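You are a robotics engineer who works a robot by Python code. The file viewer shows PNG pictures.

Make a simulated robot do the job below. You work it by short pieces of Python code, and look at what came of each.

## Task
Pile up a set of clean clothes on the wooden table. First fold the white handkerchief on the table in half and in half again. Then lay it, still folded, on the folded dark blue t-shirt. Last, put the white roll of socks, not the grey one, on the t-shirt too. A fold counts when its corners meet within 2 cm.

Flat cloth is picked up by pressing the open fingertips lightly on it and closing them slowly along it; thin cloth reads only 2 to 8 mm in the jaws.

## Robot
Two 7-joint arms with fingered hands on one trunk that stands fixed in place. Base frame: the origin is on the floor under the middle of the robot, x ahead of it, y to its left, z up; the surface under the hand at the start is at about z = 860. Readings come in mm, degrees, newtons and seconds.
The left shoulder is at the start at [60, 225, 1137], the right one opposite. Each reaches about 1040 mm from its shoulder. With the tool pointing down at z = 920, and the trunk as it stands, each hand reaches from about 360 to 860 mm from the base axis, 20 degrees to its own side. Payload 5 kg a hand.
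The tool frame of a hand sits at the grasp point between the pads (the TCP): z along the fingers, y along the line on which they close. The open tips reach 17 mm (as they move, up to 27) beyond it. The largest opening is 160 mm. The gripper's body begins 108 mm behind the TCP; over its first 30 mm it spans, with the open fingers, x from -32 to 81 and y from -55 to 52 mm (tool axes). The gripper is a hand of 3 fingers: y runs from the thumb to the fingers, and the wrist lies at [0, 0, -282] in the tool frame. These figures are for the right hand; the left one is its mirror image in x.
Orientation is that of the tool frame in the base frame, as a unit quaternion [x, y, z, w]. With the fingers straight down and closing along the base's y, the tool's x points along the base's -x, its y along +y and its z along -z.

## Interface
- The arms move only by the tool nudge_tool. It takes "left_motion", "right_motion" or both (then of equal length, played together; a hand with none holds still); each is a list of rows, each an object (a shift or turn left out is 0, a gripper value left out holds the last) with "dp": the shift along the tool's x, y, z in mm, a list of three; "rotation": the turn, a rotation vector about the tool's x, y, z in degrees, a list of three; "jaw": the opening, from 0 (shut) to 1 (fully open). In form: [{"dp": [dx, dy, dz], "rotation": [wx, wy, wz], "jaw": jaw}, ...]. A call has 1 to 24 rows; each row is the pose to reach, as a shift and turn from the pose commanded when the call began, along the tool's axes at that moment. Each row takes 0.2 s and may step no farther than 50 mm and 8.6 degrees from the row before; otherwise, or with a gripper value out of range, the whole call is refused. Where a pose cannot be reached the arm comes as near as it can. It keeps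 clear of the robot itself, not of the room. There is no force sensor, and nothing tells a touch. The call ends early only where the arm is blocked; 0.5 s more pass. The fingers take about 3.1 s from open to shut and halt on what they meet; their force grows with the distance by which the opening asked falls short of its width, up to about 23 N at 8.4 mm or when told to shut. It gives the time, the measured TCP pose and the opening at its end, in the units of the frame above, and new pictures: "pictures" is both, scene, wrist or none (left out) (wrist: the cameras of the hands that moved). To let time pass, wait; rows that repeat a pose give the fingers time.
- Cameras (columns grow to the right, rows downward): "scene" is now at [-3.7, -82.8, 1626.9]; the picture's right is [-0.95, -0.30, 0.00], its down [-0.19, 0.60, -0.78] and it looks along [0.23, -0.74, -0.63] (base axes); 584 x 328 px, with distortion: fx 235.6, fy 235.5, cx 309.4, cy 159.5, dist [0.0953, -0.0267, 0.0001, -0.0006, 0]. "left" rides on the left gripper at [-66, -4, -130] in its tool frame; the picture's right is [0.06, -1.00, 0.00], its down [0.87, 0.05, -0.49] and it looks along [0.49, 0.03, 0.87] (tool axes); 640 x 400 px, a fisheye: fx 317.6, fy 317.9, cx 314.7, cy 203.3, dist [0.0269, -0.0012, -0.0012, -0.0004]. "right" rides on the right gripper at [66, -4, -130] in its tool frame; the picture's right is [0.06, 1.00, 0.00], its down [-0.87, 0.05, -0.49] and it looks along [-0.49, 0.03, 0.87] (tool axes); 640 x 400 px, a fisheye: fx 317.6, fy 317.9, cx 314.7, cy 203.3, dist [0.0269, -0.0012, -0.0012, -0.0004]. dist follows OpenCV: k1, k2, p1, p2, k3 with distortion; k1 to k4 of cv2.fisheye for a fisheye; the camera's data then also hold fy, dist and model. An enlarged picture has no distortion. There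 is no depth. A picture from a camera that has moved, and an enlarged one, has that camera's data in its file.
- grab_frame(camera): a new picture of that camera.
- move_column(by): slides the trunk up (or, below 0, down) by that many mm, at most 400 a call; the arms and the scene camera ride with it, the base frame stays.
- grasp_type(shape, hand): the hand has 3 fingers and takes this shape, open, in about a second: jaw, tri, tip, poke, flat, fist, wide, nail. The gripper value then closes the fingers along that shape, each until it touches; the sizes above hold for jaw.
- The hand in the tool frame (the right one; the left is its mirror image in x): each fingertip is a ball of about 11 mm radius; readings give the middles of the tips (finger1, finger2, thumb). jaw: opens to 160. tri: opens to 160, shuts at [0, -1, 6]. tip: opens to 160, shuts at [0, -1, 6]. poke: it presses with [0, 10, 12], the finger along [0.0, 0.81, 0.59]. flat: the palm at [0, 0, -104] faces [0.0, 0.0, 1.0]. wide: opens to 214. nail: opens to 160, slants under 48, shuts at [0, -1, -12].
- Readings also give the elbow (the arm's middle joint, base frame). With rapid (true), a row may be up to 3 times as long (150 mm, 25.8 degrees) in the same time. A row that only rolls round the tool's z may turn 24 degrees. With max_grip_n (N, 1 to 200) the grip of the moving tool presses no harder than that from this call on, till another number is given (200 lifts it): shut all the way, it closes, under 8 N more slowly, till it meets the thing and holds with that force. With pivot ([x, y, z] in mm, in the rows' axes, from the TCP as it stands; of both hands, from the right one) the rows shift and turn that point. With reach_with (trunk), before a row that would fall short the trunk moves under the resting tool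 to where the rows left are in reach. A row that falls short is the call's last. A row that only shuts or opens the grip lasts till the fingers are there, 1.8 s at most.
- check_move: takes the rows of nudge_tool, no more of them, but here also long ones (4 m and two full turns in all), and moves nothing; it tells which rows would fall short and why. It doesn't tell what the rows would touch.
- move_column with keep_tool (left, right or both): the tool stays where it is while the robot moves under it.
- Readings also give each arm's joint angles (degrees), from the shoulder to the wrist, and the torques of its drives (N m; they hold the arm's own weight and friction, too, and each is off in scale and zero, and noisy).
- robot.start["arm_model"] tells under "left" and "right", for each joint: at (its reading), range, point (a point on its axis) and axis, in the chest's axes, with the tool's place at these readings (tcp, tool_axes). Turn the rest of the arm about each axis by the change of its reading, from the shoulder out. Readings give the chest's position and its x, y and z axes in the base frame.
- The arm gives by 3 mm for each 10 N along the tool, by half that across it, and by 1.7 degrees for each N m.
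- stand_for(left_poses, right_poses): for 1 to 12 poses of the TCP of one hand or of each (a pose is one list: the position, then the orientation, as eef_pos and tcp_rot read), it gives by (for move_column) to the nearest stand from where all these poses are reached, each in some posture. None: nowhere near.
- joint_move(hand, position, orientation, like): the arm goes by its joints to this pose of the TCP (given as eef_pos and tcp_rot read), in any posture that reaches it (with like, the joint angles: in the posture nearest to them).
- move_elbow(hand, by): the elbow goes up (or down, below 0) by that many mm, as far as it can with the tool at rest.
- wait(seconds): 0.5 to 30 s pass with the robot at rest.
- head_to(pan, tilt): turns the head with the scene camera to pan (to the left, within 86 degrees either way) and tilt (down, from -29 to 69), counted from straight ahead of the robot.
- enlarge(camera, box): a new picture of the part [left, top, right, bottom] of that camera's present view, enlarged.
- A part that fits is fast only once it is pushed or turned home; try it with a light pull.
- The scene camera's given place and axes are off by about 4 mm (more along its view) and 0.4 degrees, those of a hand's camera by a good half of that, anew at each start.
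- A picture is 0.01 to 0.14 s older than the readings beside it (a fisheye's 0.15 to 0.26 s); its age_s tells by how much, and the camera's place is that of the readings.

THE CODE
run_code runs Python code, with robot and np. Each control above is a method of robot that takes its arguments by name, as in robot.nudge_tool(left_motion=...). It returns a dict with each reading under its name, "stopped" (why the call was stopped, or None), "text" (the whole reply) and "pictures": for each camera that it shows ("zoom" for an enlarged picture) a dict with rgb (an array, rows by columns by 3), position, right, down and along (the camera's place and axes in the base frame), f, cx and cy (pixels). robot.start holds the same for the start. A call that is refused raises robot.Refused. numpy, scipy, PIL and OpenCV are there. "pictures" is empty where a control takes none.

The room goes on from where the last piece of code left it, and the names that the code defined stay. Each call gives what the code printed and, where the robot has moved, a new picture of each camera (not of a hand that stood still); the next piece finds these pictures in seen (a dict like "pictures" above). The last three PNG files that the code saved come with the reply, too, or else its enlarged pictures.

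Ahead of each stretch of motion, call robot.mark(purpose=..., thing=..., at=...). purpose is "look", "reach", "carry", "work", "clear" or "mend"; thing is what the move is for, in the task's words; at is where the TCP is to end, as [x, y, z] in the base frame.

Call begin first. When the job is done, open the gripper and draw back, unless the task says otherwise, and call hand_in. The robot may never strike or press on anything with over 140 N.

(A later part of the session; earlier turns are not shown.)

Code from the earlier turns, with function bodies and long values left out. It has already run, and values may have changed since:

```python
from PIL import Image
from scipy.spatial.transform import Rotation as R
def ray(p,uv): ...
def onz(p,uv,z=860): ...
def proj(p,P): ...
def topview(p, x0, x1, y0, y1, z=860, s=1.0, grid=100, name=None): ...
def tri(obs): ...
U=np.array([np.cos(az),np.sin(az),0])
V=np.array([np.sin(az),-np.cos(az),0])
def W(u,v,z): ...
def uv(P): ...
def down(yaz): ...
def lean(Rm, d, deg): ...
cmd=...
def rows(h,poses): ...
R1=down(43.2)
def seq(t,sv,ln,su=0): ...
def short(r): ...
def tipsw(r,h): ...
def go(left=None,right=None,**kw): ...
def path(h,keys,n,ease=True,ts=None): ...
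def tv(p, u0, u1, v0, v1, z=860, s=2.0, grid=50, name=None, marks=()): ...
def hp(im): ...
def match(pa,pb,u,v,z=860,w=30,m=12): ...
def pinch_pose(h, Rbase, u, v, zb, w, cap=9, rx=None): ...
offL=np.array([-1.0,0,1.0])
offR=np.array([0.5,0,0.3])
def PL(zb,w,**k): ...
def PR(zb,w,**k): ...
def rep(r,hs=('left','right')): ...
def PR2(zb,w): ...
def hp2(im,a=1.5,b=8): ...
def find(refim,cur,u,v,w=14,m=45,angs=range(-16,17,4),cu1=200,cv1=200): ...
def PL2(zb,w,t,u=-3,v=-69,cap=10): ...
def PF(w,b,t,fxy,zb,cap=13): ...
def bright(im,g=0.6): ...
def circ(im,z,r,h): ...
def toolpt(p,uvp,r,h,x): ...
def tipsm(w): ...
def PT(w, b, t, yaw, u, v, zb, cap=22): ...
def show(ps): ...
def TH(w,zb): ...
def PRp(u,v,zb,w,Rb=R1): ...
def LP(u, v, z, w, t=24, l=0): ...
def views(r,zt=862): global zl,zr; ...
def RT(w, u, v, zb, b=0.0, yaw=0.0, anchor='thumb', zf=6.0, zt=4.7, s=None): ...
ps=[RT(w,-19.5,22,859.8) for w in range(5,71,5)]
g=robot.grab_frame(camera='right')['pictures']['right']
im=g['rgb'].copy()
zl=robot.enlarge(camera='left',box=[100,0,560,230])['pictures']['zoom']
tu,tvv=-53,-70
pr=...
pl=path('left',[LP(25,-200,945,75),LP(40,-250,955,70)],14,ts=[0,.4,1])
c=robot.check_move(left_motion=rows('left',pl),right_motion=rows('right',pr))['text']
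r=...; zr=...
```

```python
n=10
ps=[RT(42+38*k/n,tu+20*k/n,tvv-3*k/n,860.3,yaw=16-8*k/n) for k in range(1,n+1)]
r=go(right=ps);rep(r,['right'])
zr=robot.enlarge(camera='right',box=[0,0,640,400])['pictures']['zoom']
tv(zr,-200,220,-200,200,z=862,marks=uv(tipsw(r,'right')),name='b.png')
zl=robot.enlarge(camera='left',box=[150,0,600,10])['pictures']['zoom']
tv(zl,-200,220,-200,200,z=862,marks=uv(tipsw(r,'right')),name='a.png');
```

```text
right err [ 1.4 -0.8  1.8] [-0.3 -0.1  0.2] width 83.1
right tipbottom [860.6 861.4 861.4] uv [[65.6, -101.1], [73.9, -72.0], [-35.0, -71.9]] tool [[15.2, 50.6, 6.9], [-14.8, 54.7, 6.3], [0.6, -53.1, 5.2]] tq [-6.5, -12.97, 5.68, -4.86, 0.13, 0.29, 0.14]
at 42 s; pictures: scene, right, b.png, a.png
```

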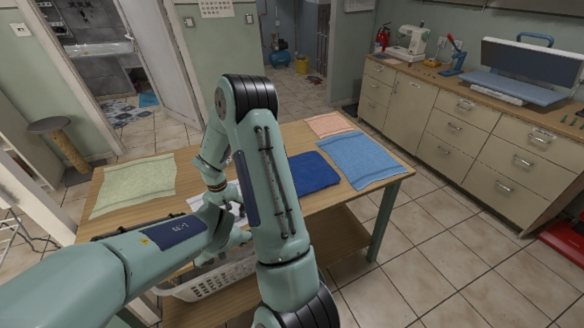

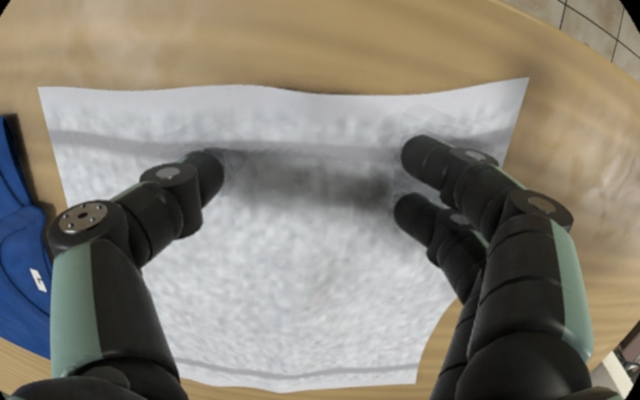

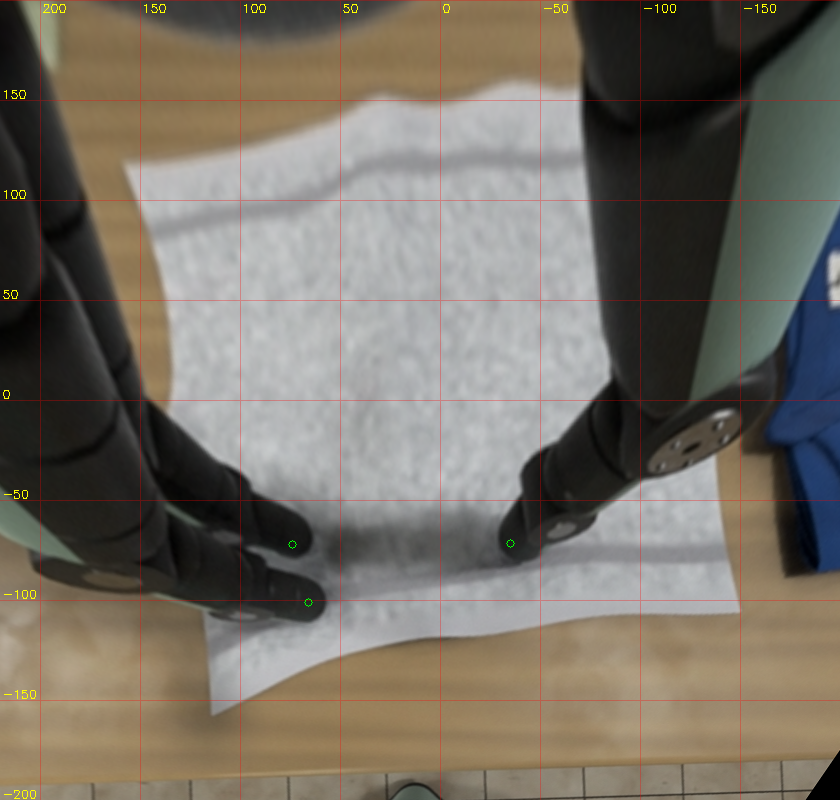

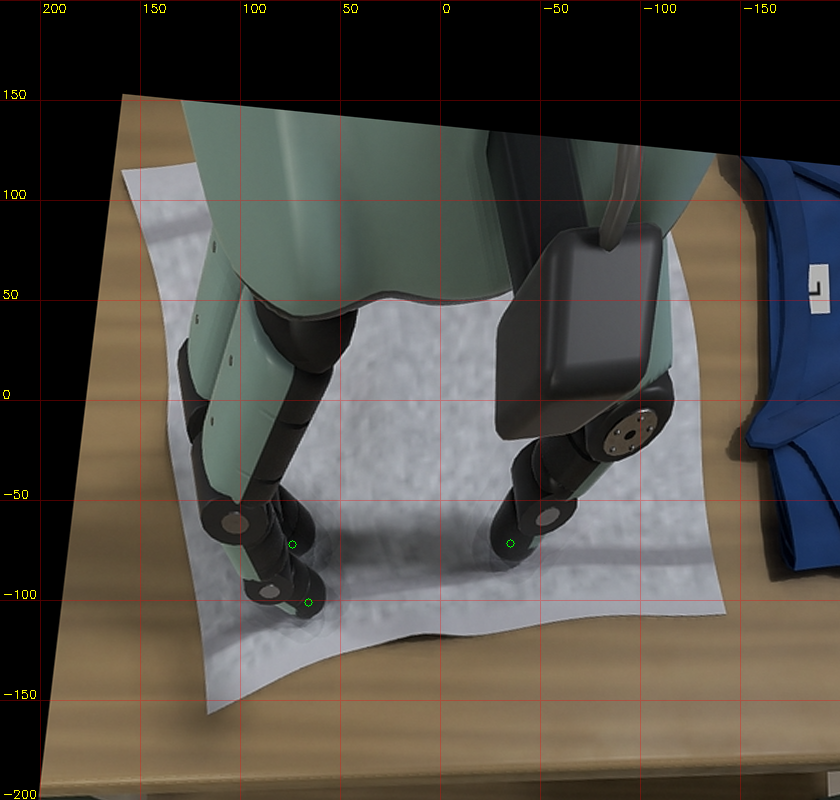

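```python
cu,cv,yw=-11.0,-91.5,10
cur=cmd['right']
ps=[(cur[0]+[0,0,6],cur[1],78/160),RT(69,12,-82,872,yaw=8.5,anchor='mid'),RT(60,5,-85,874,yaw=9,anchor='mid'),RT(51,-2,-88,874,yaw=9.5,anchor='mid'),RT(42,-8,-90.5,873,yaw=yw,anchor='mid'),RT(34,cu,cv,871,yaw=yw,anchor='mid'),RT(29,cu,cv,868,yaw=yw,anchor='mid'),RT(29,cu,cv,864,yaw=yw,anchor='mid'),RT(29,cu,cv,861.5,yaw=yw,anchor='mid'),RT(29,cu,cv,860.2,yaw=yw,anchor='mid')]
robot.mark(purpose='reach',thing='white handkerchief: midline at the near edge',at=[float(x) for x in ps[-1][0]])
r=go(right=ps);rep(r,['right'])
def views2(r,lbox=(150,0,600,10),zt=862):
    global zl,zr
    zr=robot.enlarge(camera='right',box=[0,0,640,400])['pictures']['zoom']
    tv(zr,-200,220,-200,200,z=zt,marks=uv(tipsw(r,'right')),name='b.png')
    zl=robot.enlarge(camera='left',box=list(lbox))['pictures']['zoom']
    tv(zl,-200,220,-200,200,z=zt,marks=uv(tipsw(r,'right')),name='a.png')
views2(r)
```

```text
right err [-0.3 -2.3  0.6] [-0.4  0.  -0. ] width 27.2
right tipbottom [861.2 861.6 861.9] uv [[7.1, -108.7], [10.9, -78.8], [-33.5, -86.6]] tool [[14.6, 23.2, 5.0], [-15.5, 21.7, 4.7], [-0.1, -20.6, 3.5]] tq [-7.65, -12.94, 5.29, -4.25, 0.04, 0.12, 0.16]
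at 44 s; pictures: scene, right, b.png, a.png
```

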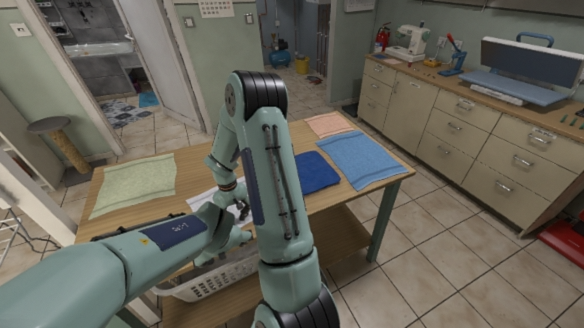

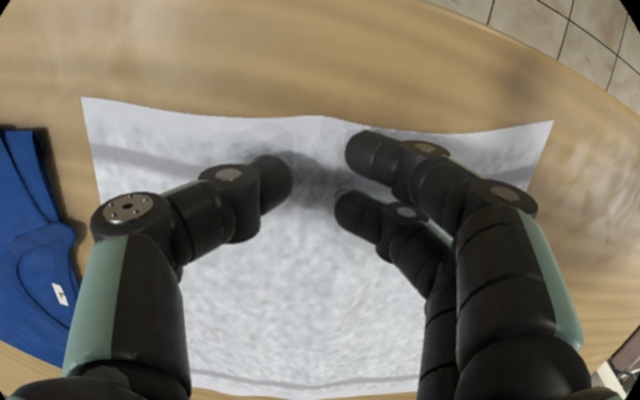

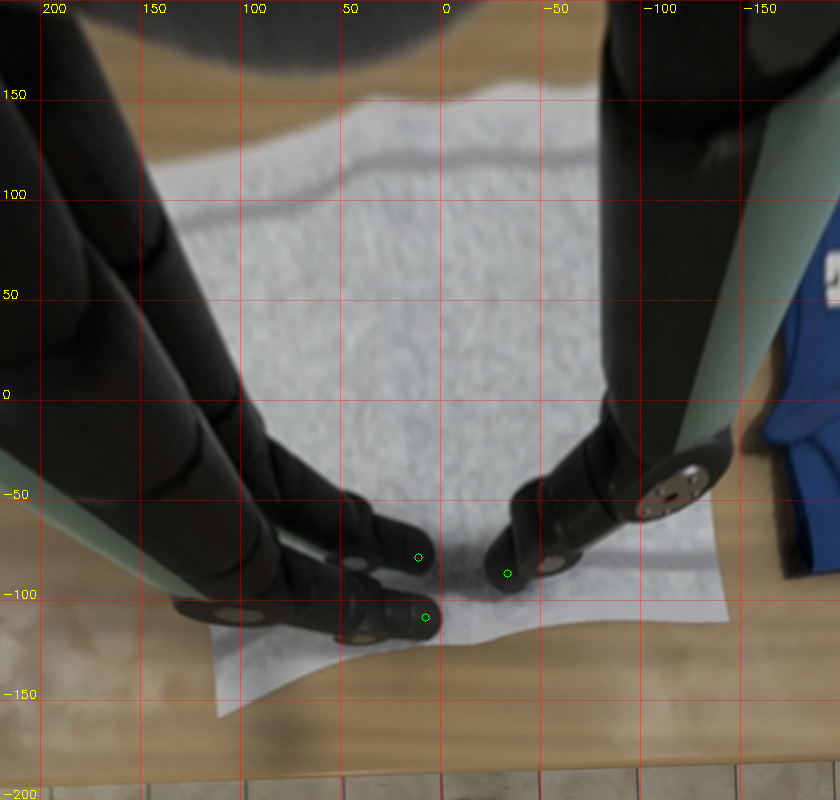

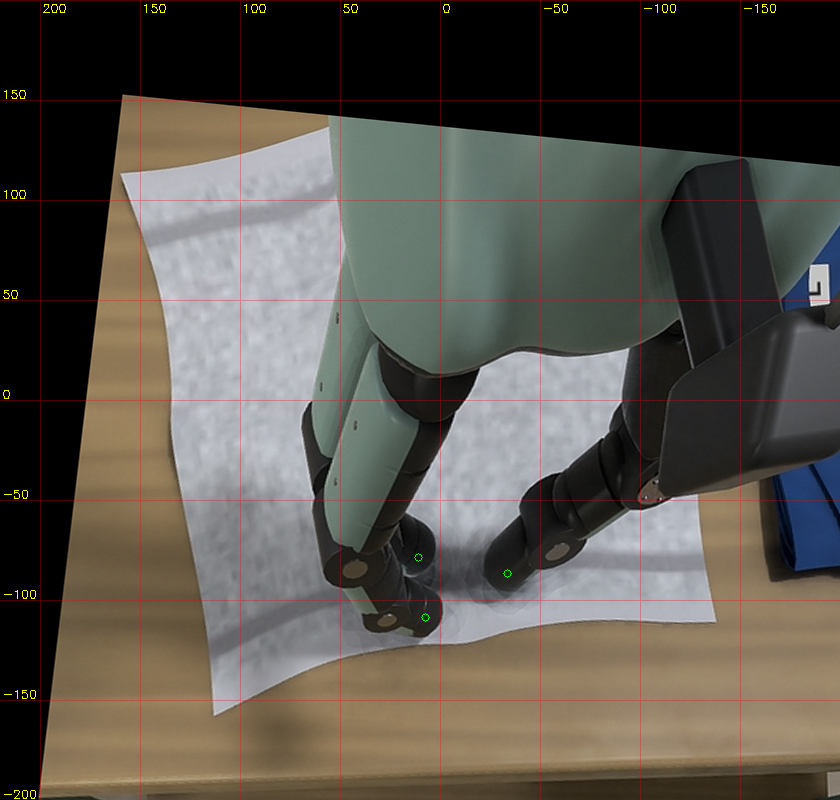

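```python
def RC(w,u,v,zb,yaw,b=0.0):
    s=np.interp(w,[0,10,19,28,40,56,160],[18,23,30,44,61,78,182])
    zf=np.interp(w,[0,28,42],[4.1,4.9,5.9]);zt=np.interp(w,[0,28,42],[1.6,3.5,4.7])
    return RT(w,u,v,zb,b=b,yaw=yaw,anchor='mid',zf=zf,zt=zt,s=s)
robot.mark(purpose='work',thing='white handkerchief: raise the midline crease',at=[float(x) for x in RC(0,cu,cv,860,yw)[0]])
r=go(right=[RC(w,cu,cv,860.0,yw) for w in (25,21.5,18,14.5,11,7.5,4,0)]);rep(r,['right']);views2(r)
```

```text
right err [0.7 0.6 3.1] [-0.1 -0.2 -0.1] width 3.2
right tipbottom [860.3 862.1 862.6] uv [[1.3, -109.1], [-1.1, -77.7], [-16.5, -90.6]] tool [[15.0, 14.3, 6.3], [-15.5, 6.7, 4.0], [-0.2, -6.2, 2.6]] tq [-5.54, -12.48, 3.9, -4.29, -0.38, -0.02, 0.01]
at 47 s; pictures: scene, right, b.png, a.png
```

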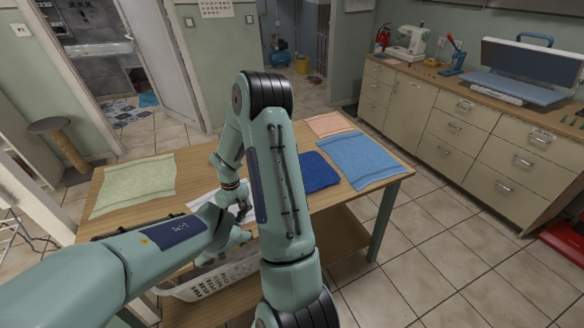

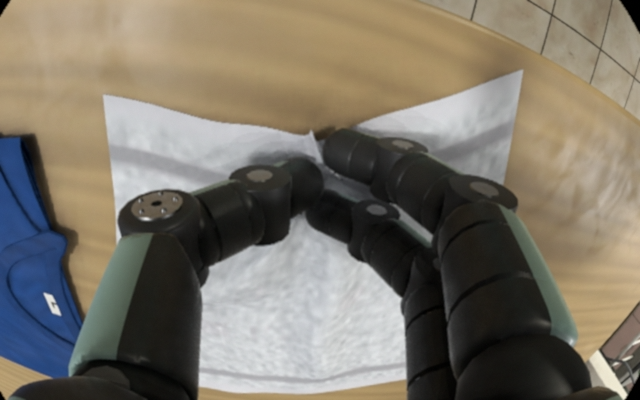

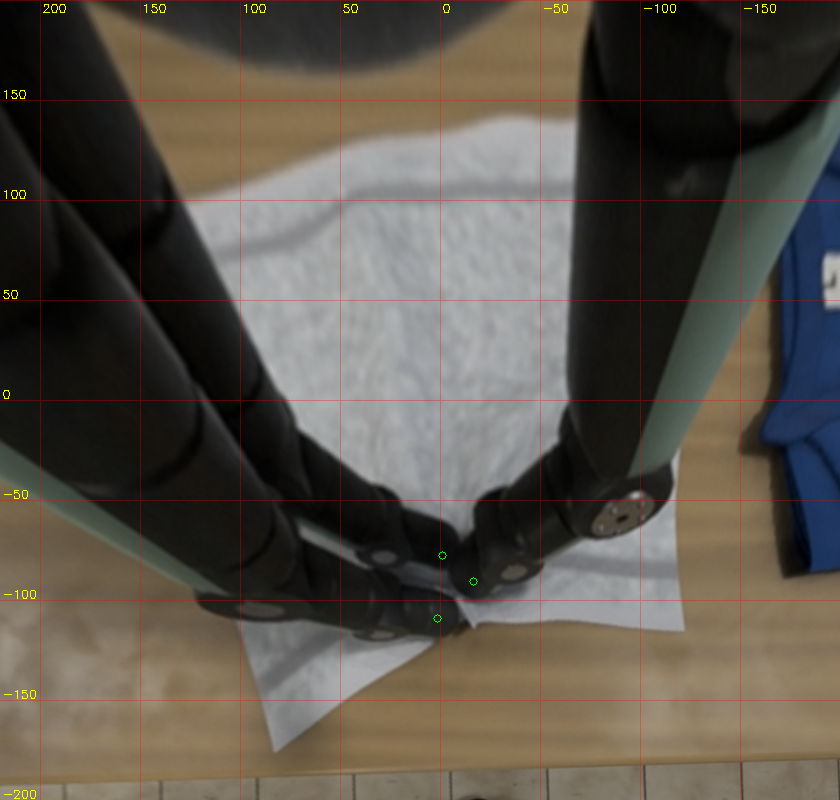

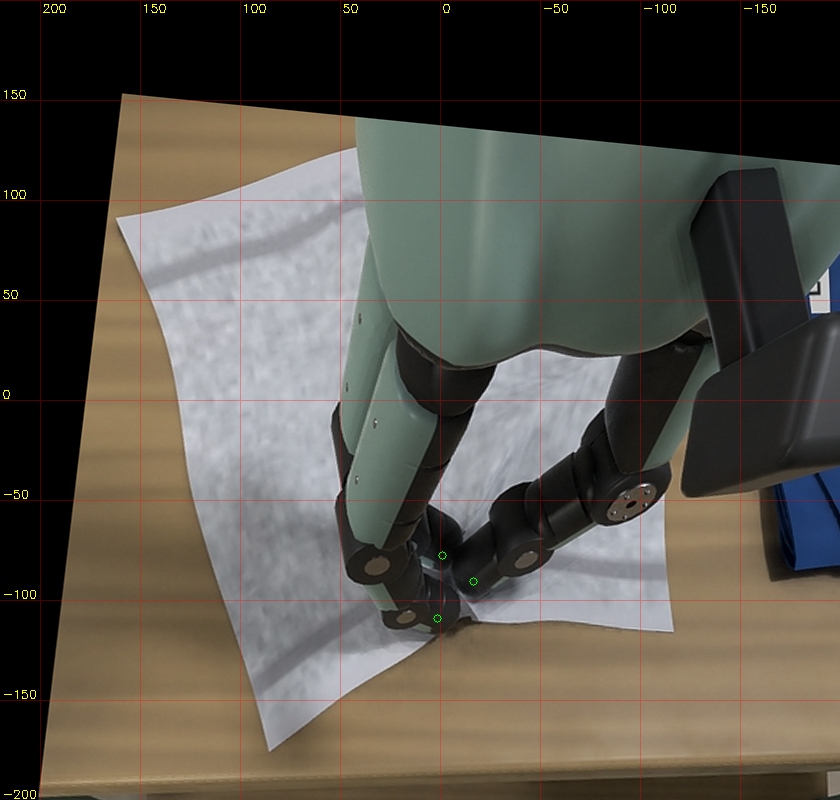

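```python
def LP(u,v,z,w,t=24,l=0,yaw=0):
    Ry=R.from_rotvec([0,0,np.radians(yaw)])
    Rm=Ry*lean(R1,-V,t)
    if l: Rm=lean(Rm,Ry.apply(U),l)
    return (W(u,v,z)-Rm.apply([0,0,5.0])-offL,Rm,w/160)
pre=[RC(4,cu,cv,863.5,yw),RC(13,cu,cv,866,yw),RC(22,cu,cv,868,yw),RC(30,cu,cv,876,yw)]
save=list(cmd['right']);cmd['right']=list(pre[-1])
pr=pre+path('right',[RC(32,cu+3,cv+15,900,yw),RC(34,10,40,905,yw),RC(34,18,88,890,yw)],14,ts=[0,.2,.7,1])
cmd['right']=save
pl=[tuple(cmd['left'])]*6+path('left',[LP(10,-170,945,55,t=25,yaw=5),LP(-12,-104,912,45,t=27,l=-5,yaw=8)],12,ts=[0,.55,1])
c=robot.check_move(left_motion=rows('left',pl),right_motion=rows('right',pr))['text'];print(c)
if c.startswith('every'):
    robot.mark(purpose='reach',thing='white handkerchief: both ends of the midline',at=[float(x) for x in pr[-1][0]])
    r=go(pl,pr);rep(r);views2(r,lbox=(60,0,620,300))
```

```text
right max step 26.2 0.0
left max step 17.4 1.4
every row is in reach
left fingertips at the last pose, as now bent (base frame): [[458.0, -503.0, 921.0], [437.0, -486.0, 908.0], [389.0, -567.0, 907.0]]
right fingertips at the last pose, as now bent (base frame): [[568.0, -629.0, 900.0], [588.0, -652.0, 902.0], [568.0, -654.0, 903.0]]
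left err [-0.8 -0.7  0.7] [-0.1  0.3 -0.1] width 44.8
right err [-0.7 -1.5  0. ] [ 0.1 -0.  -0.1] width 32.6
left tipbottom [909.  896.2 898.2] uv [[21.6, -94.4], [19.3, -119.9], [-45.4, -98.4]] tool [[-14.7, 33.0, 6.1], [14.0, 33.1, 6.0], [-0.5, -33.5, 4.9]] tq [-2.67, -33.32, -1.51, -13.42, -0.66, -0.73, -0.15]
right tipbottom [888.1 888.6 887.9] uv [[40.1, 68.3], [45.7, 98.2], [-11.9, 93.5]] tool [[15.6, 27.0, 7.0], [-14.9, 27.4, 6.5], [-0.3, -28.5, 5.7]] tq [-8.98, -19.65, 4.75, -8.21, -0.05, 0.15, 0.09]
at 51 s; pictures: scene, right, left, b.png, a.png
```

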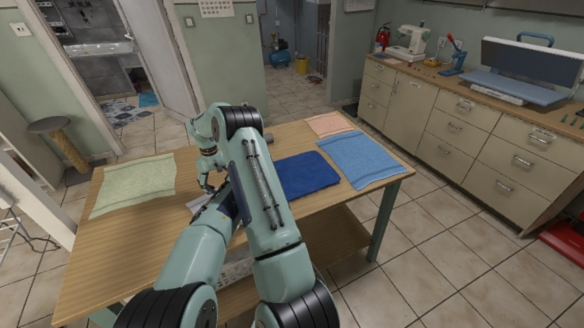

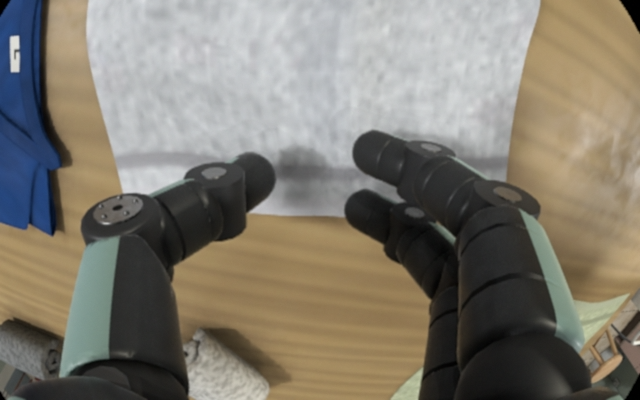

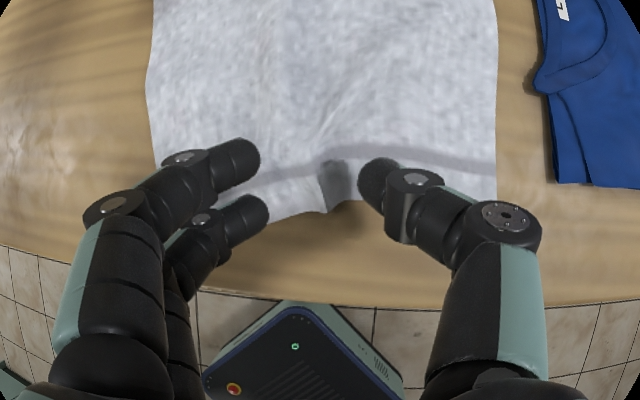

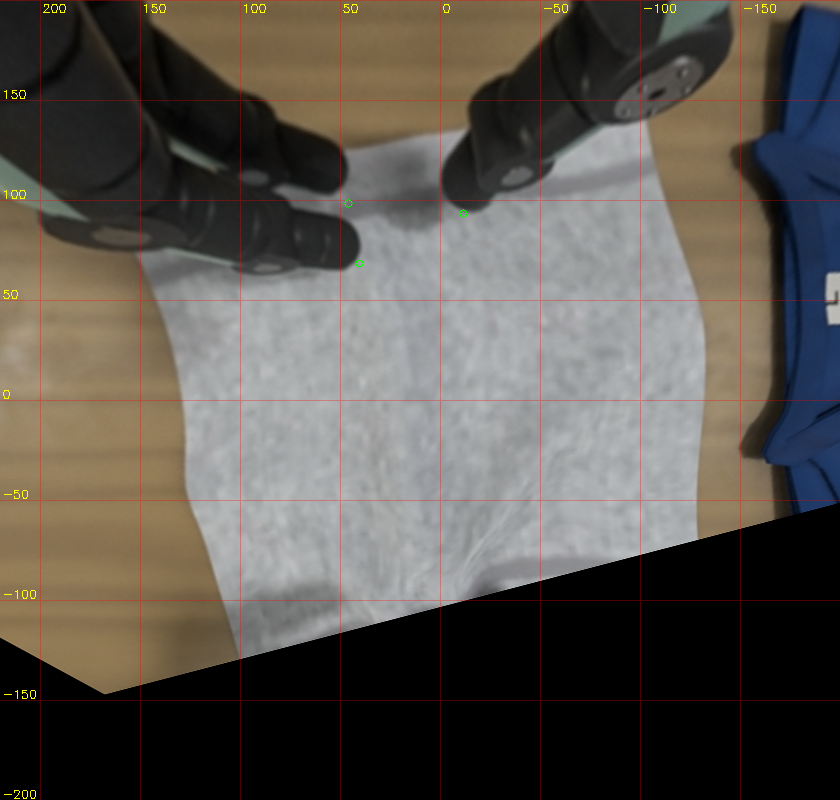

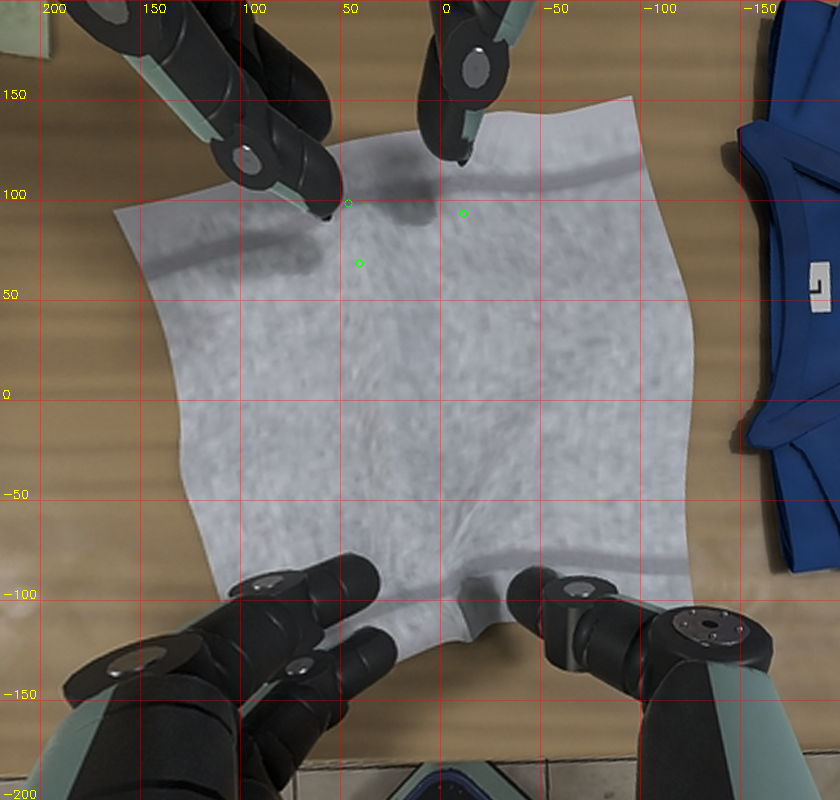

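```python
za=robot.enlarge(camera='left',box=[250,110,410,260])['pictures']['zoom']
zb=robot.enlarge(camera='right',box=[0,0,640,2])['pictures']['zoom']
print({k:(v if k!='rgb' else v.shape) for k,v in zb.items()})
Image.fromarray(np.clip((za['rgb'].astype(float)-60)*1.6,0,255).astype(np.uint8)).save('a.png')
Image.fromarray(zb['rgb']).save('b.png')
print(uv(za['position']),za['position'][2],uv(zb['position']),zb['position'][2])
```

```text
{'position': array([ 515.4, -615.3, 1035.6]), 'right': array([0.5487, 0.8356, 0.0267]), 'down': array([ 0.7208, -0.4889,  0.4915]), 'along': array([ 0.4238, -0.2504, -0.8705]), 'f': 149.2, 'cx': 319.8, 'cy': 319.8, 'age_s': 0.181, 'rgb': (640, 640, 3)}
[ -29.5 -103.2] 1060.4 [-0.4 25.1] 1035.6
at 51 s; pictures: a.png, b.png
```

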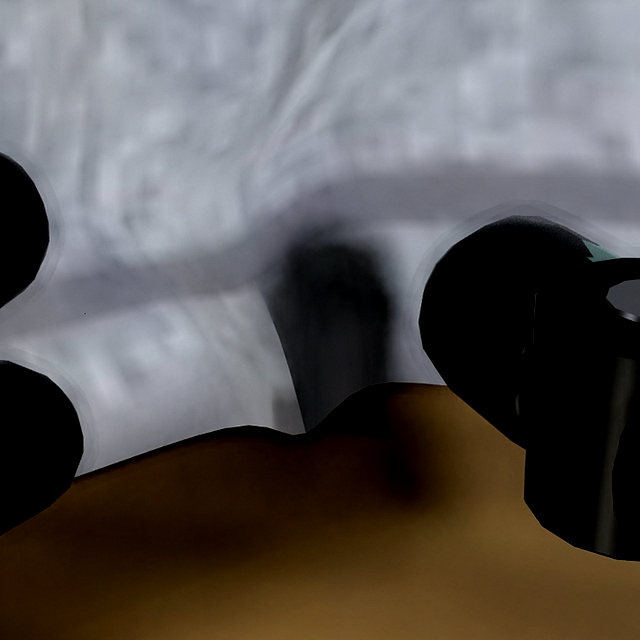

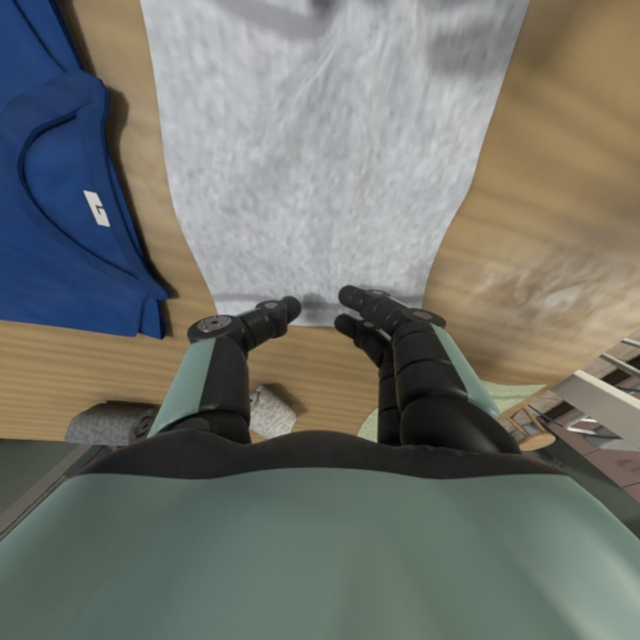

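```python
def geo(w):
    s=np.interp(w,[0,10,19,28,40,56,160],[18,23,30,44,61,78,182])
    zf=np.interp(w,[0,28,42],[4.1,4.9,5.9]);zt=np.interp(w,[0,28,42],[1.6,3.5,4.7])
    return s,zf,zt
def PM(w,b,t,yaw,u,v,zb,cap=14):
    s,zf,zt=geo(w)
    f=np.array([15,s/2,zf]);th=np.array([0,-s/2,zt])
    Rb=R.from_rotvec([0,0,np.radians(yaw)])*lean(R1,-V,t)
    aa=np.linspace(-cap,cap,281)
    Rs=Rb*R.from_rotvec(np.outer(np.radians(aa),[1,0,0]))
    i=int(np.argmin(np.abs(Rs.apply(f)[:,2]-Rs.apply(th)[:,2]-b)));Rm=Rs[i]
    p=W(u,v,0)-Rm.apply([0,0,(zf+zt)/2]);p[2]=zb+11-min(Rm.apply(f)[2],Rm.apply(th)[2])
    return (p-offL,Rm,w/160)
lu,lv,lt,ly=-13,-100,28,5
ru,rv,ry=22,82,11
pl=path('left',[PM(42,-1,lt,ly,lu,lv,868)],5)+[PM(42,-1,lt,ly,lu,lv,865),PM(42,-1,lt,ly,lu,lv,863.8)]
pr=path('right',[RC(31,ru,rv,865,ry)],5)+[RC(31,ru,rv,861.8,ry),RC(31,ru,rv,860.2,ry)]
cl=[PM(w,-1,lt,ly,lu,lv,863.8) for w in (38,34,30,26,22,18,14,10,6,3,0,0)]
c=robot.check_move(left_motion=rows('left',pl+cl),right_motion=rows('right',pr+[pr[-1]]*len(cl)))['text'];print(c)
if c.startswith('every'):
    r=go(pl,pr);rep(r);views2(r,lbox=(60,0,620,300))
```

```text
left max step 7.6 0.5
right max step 6.9 0.3
every row is in reach
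left fingertips at the last pose, as now bent (base frame): [[451.0, -516.0, 892.0], [431.0, -498.0, 878.0], [403.0, -560.0, 871.0]]
right fingertips at the last pose, as now bent (base frame): [[574.0, -611.0, 869.0], [599.0, -629.0, 869.0], [554.0, -665.0, 870.0]]
left err [-2.3 -0.2  1.6] [-0.3  0.1  0. ] width 42.7
right err [-0.1 -1.4  3.6] [-0.2  0.3 -0.2] width 31.0
left tipbottom [879.  863.8 865.3] uv [[18.6, -92.3], [17.0, -118.7], [-46.8, -96.1]] tool [[-15.0, 32.0, 5.3], [15.5, 32.7, 6.3], [0.0, -33.2, 4.8]] tq [-1.42, -32.53, -0.07, -12.69, -0.63, -0.56, -0.17]
right tipbottom [861.5 861.4 863.5] uv [[44.2, 62.2], [48.9, 92.5], [-6.4, 88.3]] tool [[15.6, 27.0, 7.0], [-15.0, 25.9, 7.0], [-0.5, -27.5, 3.8]] tq [-9.62, -16.52, 4.38, -6.19, 0.07, -0.05, 0.02]
at 53 s; pictures: scene, right, left, b.png, a.png
```

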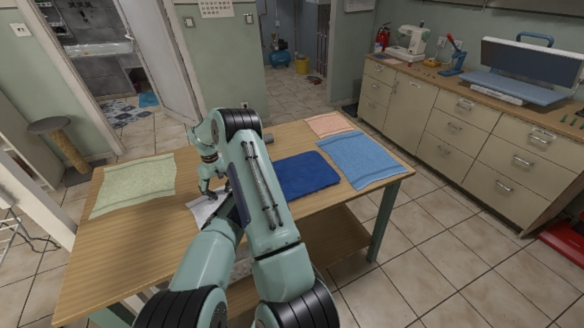

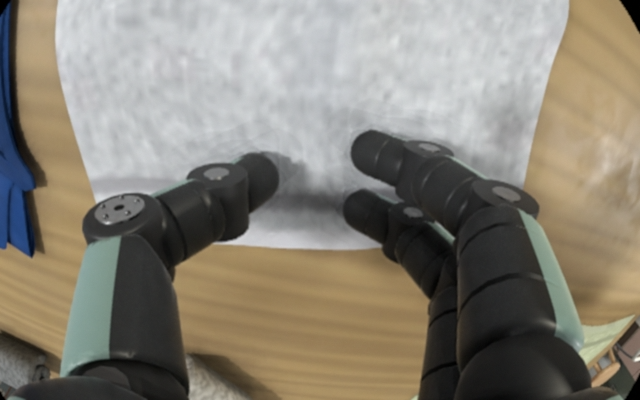

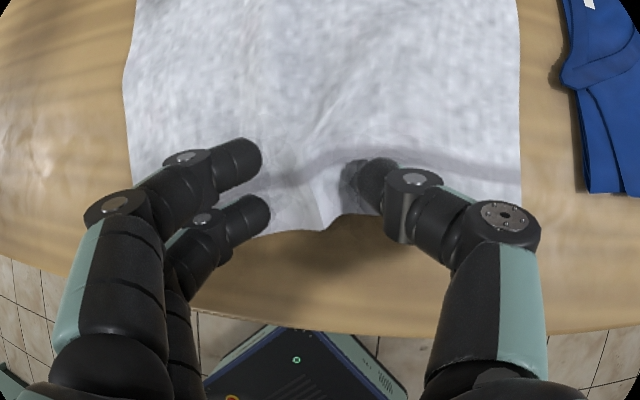

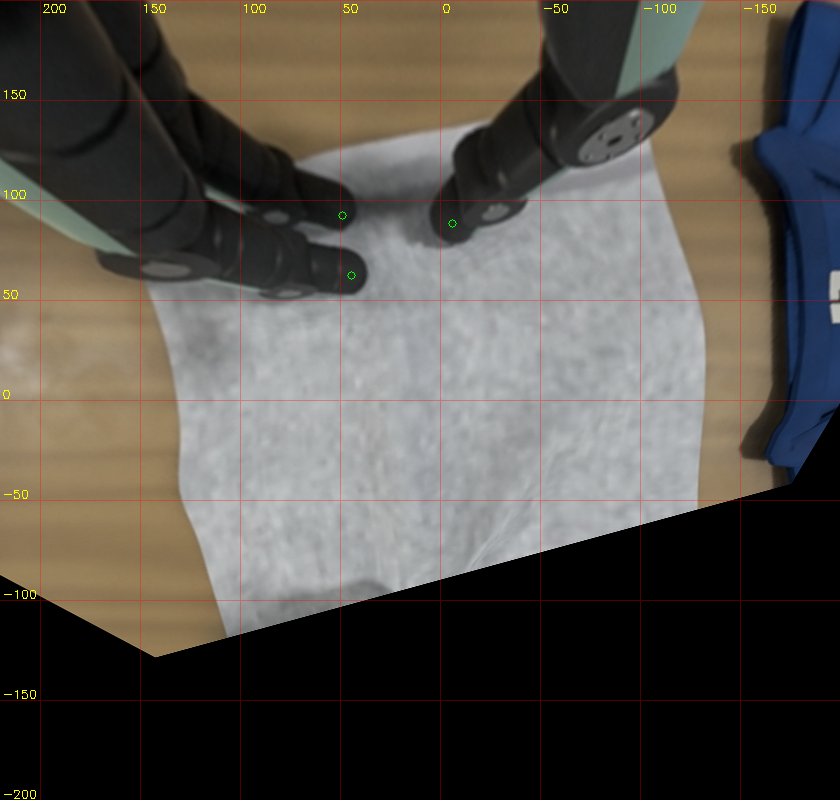

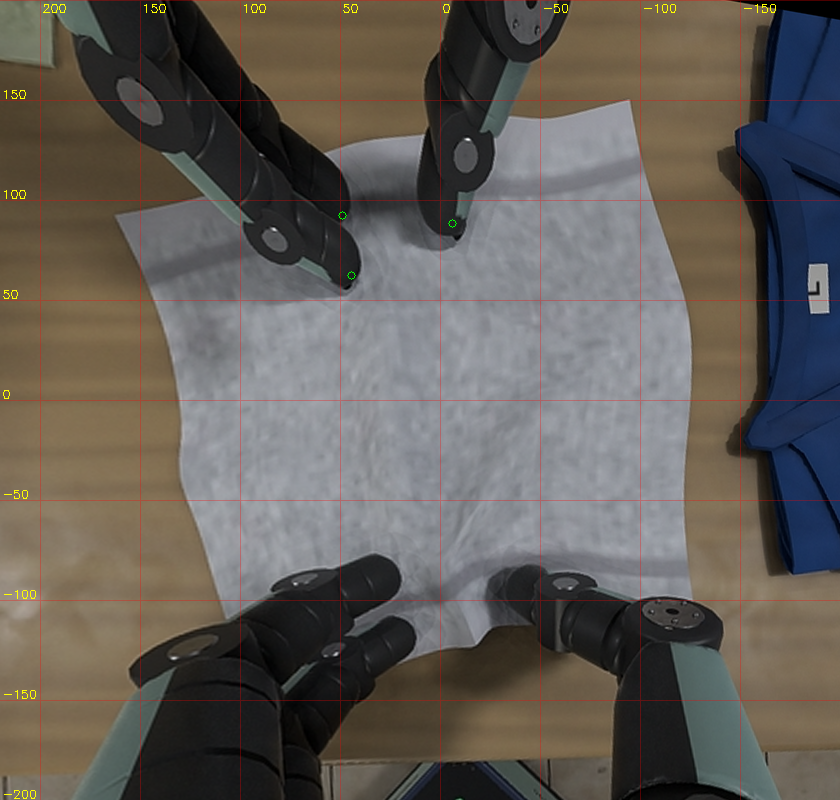

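```python
robot.mark(purpose='work',thing='white handkerchief: pinch the midline',at=[float(x) for x in cl[-1][0]])
r=go(left=cl);rep(r);views2(r,lbox=(60,0,620,300))
```

```text
left err [-2.2  0.   1.2] [-0.1  0.1 -0. ] width 4.3
left tipbottom [878.2 864.2 870. ] uv [[-7.6, -88.5], [-6.1, -115.1], [-19.8, -100.6]] tool [[-15.1, 5.3, 3.0], [14.7, 9.0, 4.0], [0.3, -5.7, 1.5]] tq [-0.87, -31.52, -0.64, -13.25, -0.83, -0.58, -0.2]
right tipbottom [862.1 862.  863.6] uv [[45.3, 62.1], [49.9, 92.4], [-6.2, 88.6]] tool [[15.6, 27.0, 7.0], [-15.0, 25.9, 7.0], [-0.8, -28.5, 4.3]] tq [-8.1, -16.8, 4.2, -6.71, -0.24, -0.16, 0.09]
at 58 s; pictures: scene, left, b.png, a.png
```

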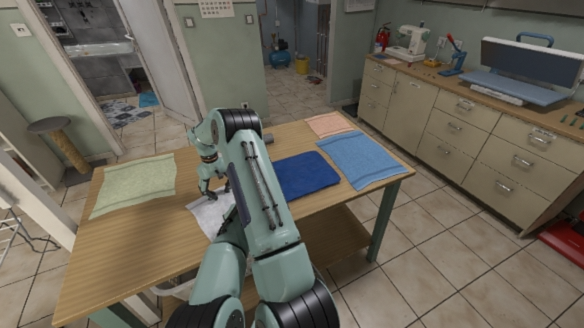

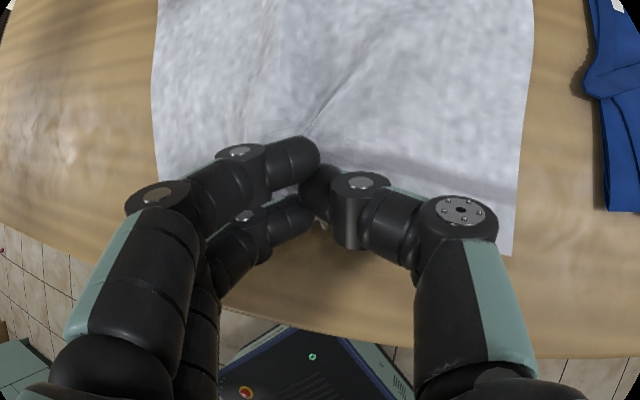

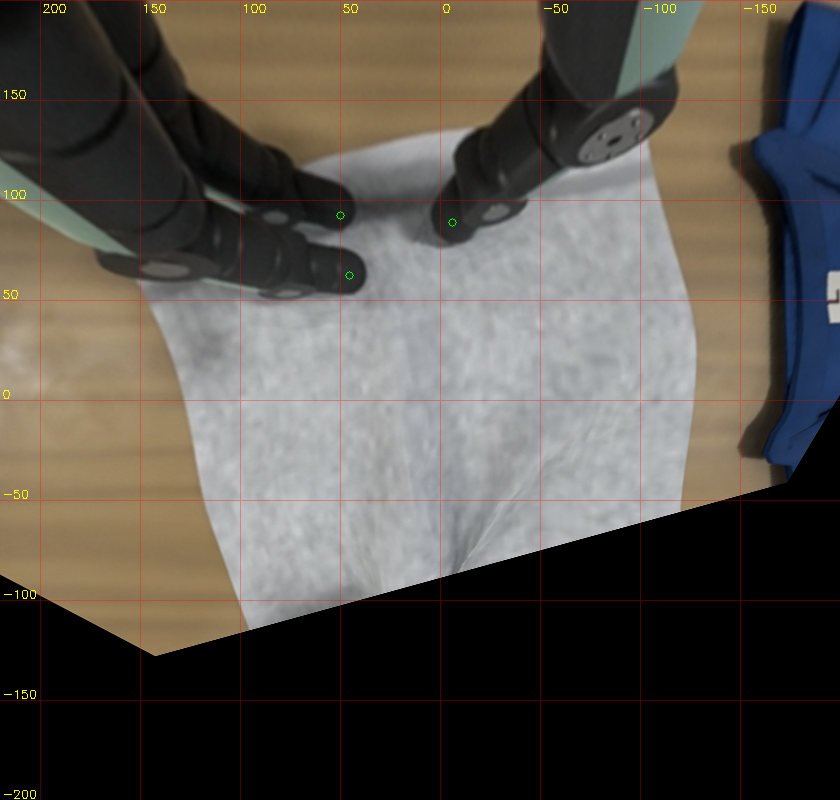

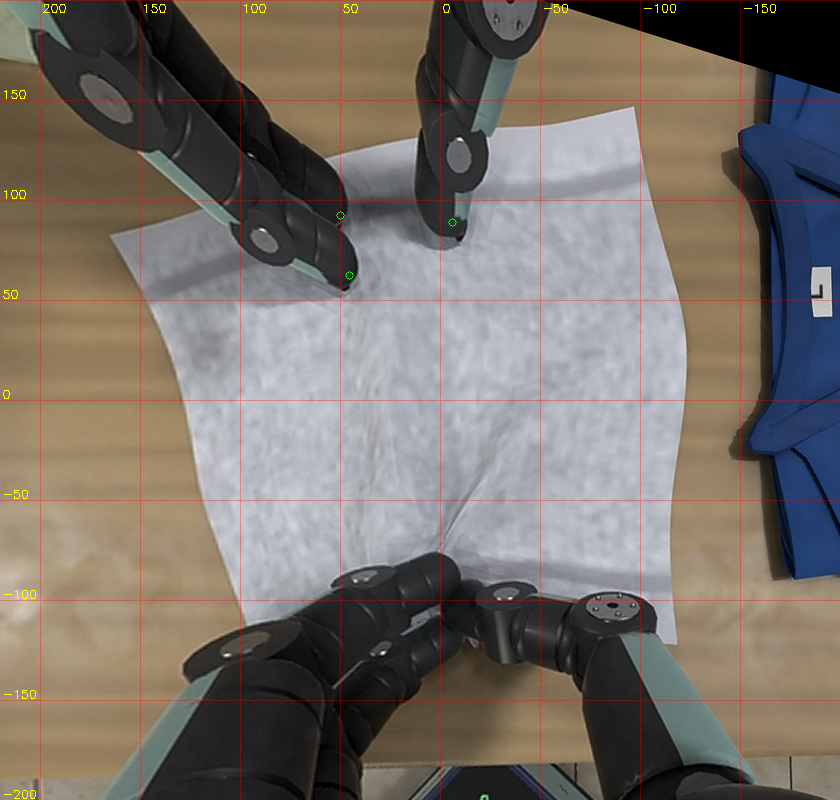

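```python
r=go(right=[RC(w,ru,rv,860.3,ry,b=0.8) for w in (31,27.5,24,20.5,17,13.5,10,6.5,3,0)]);rep(r);views2(r,lbox=(60,0,620,300))
```

```text
right err [1.  0.8 1.1] [ 0.1 -0.3  0. ] width 1.6
left tipbottom [877.5 863.5 869.5] uv [[-8.4, -88.1], [-4.7, -114.9], [-18.4, -100.2]] tool [[-14.8, 3.7, 3.7], [15.1, 9.6, 5.1], [0.4, -5.2, 2.5]] tq [-0.6, -31.17, -0.27, -12.07, -0.84, -0.37, -0.12]
right tipbottom [861.6 860.8 863.3] uv [[25.6, 66.2], [30.7, 95.9], [20.0, 82.5]] tool [[14.8, 5.6, 2.7], [-15.3, 4.9, 3.5], [-0.1, -2.9, 0.4]] tq [-7.83, -17.91, 4.49, -7.43, -0.55, 0.3, 0.11]
at 62 s; pictures: scene, right, left, b.png, a.png
```

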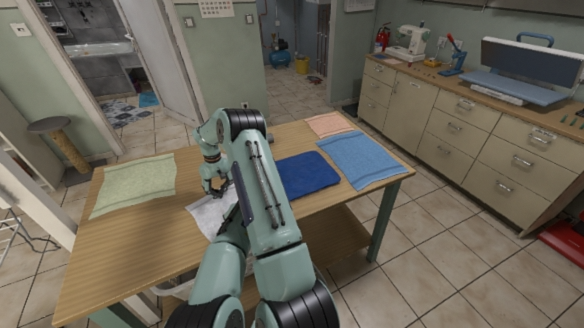

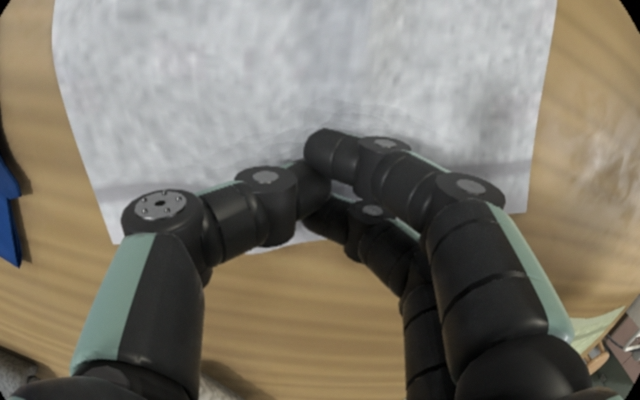

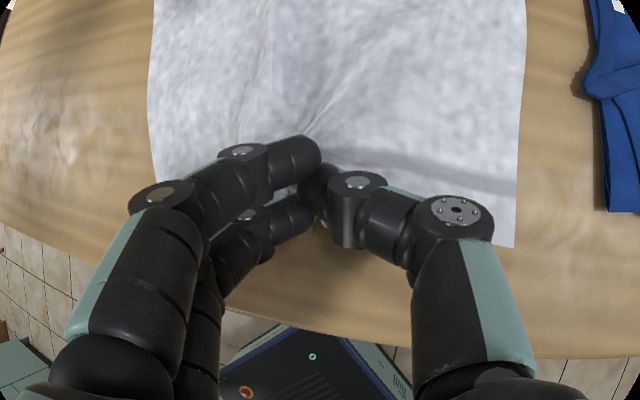

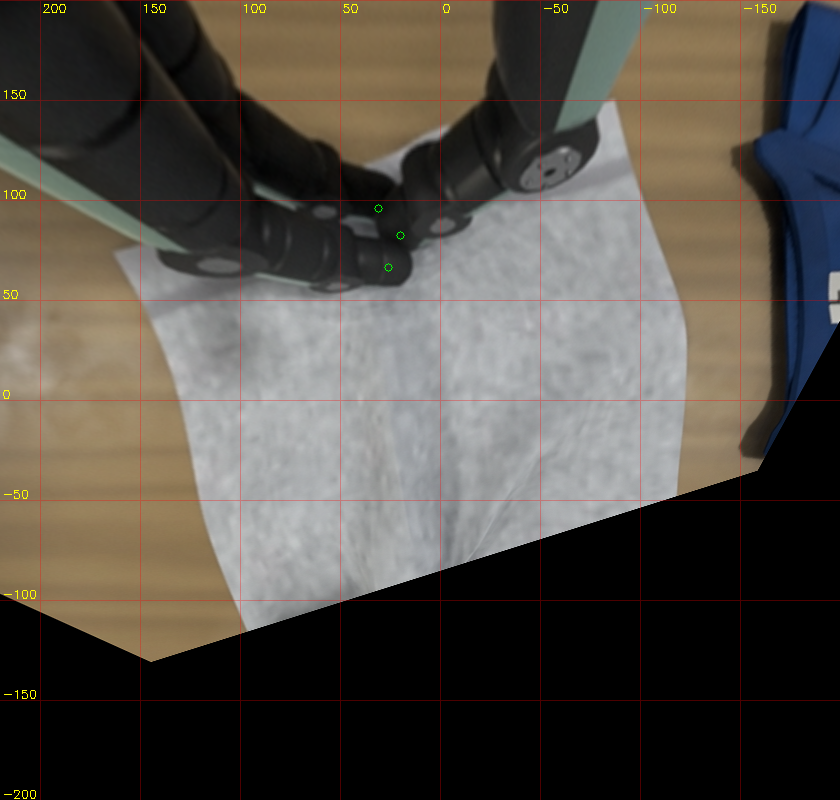

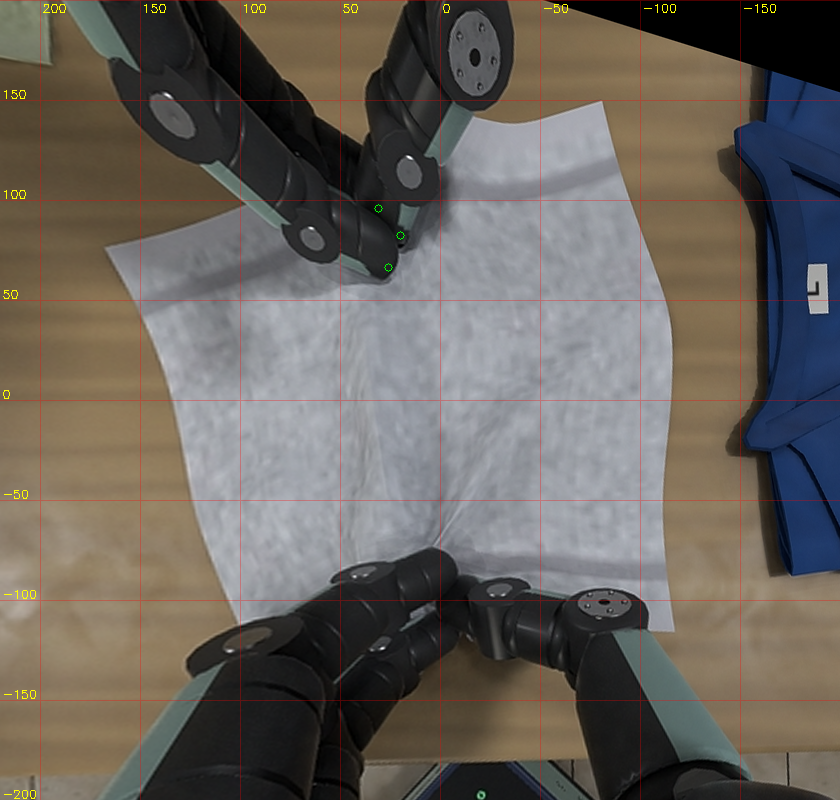

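```python
ru,rv,ry=31,80,14
ps=[RC(0,22,82,866,11),RC(9,23,82,872,11.5),RC(19,25,81.5,875,12),RC(29,27,81,876,12.5),RC(39,29,80.5,875,13),RC(49,30.5,80,873,13.5),RC(58,ru,rv,870,ry),RC(58,ru,rv,866,ry),RC(58,ru,rv,863,ry),RC(58,ru,rv,860.5,ry)]
robot.mark(purpose='mend',thing='white handkerchief: right pinch missed, pinch again',at=[float(x) for x in ps[-1][0]])
r=go(right=ps);rep(r);views2(r,lbox=(60,0,620,300))
```

```text
right err [2.8 0.2 2.6] [ 0.   0.1 -0.2] width 57.1
left tipbottom [877.5 863.5 869.5] uv [[-8.5, -88.1], [-4.8, -115.0], [-18.5, -100.3]] tool [[-14.8, 3.7, 3.7], [15.1, 9.6, 5.1], [0.4, -5.2, 2.5]] tq [-1.22, -31.58, -0.64, -11.88, -0.69, -0.33, -0.11]
right tipbottom [862.1 862.8 862.2] uv [[66.9, 57.5], [74.0, 86.8], [-5.7, 90.1]] tool [[15.1, 38.8, 6.6], [-15.1, 38.7, 5.8], [0.7, -39.5, 5.3]] tq [-7.85, -18.24, 3.13, -6.79, -0.52, 0.06, 0.1]
at 65 s; pictures: scene, right, b.png, a.png
```

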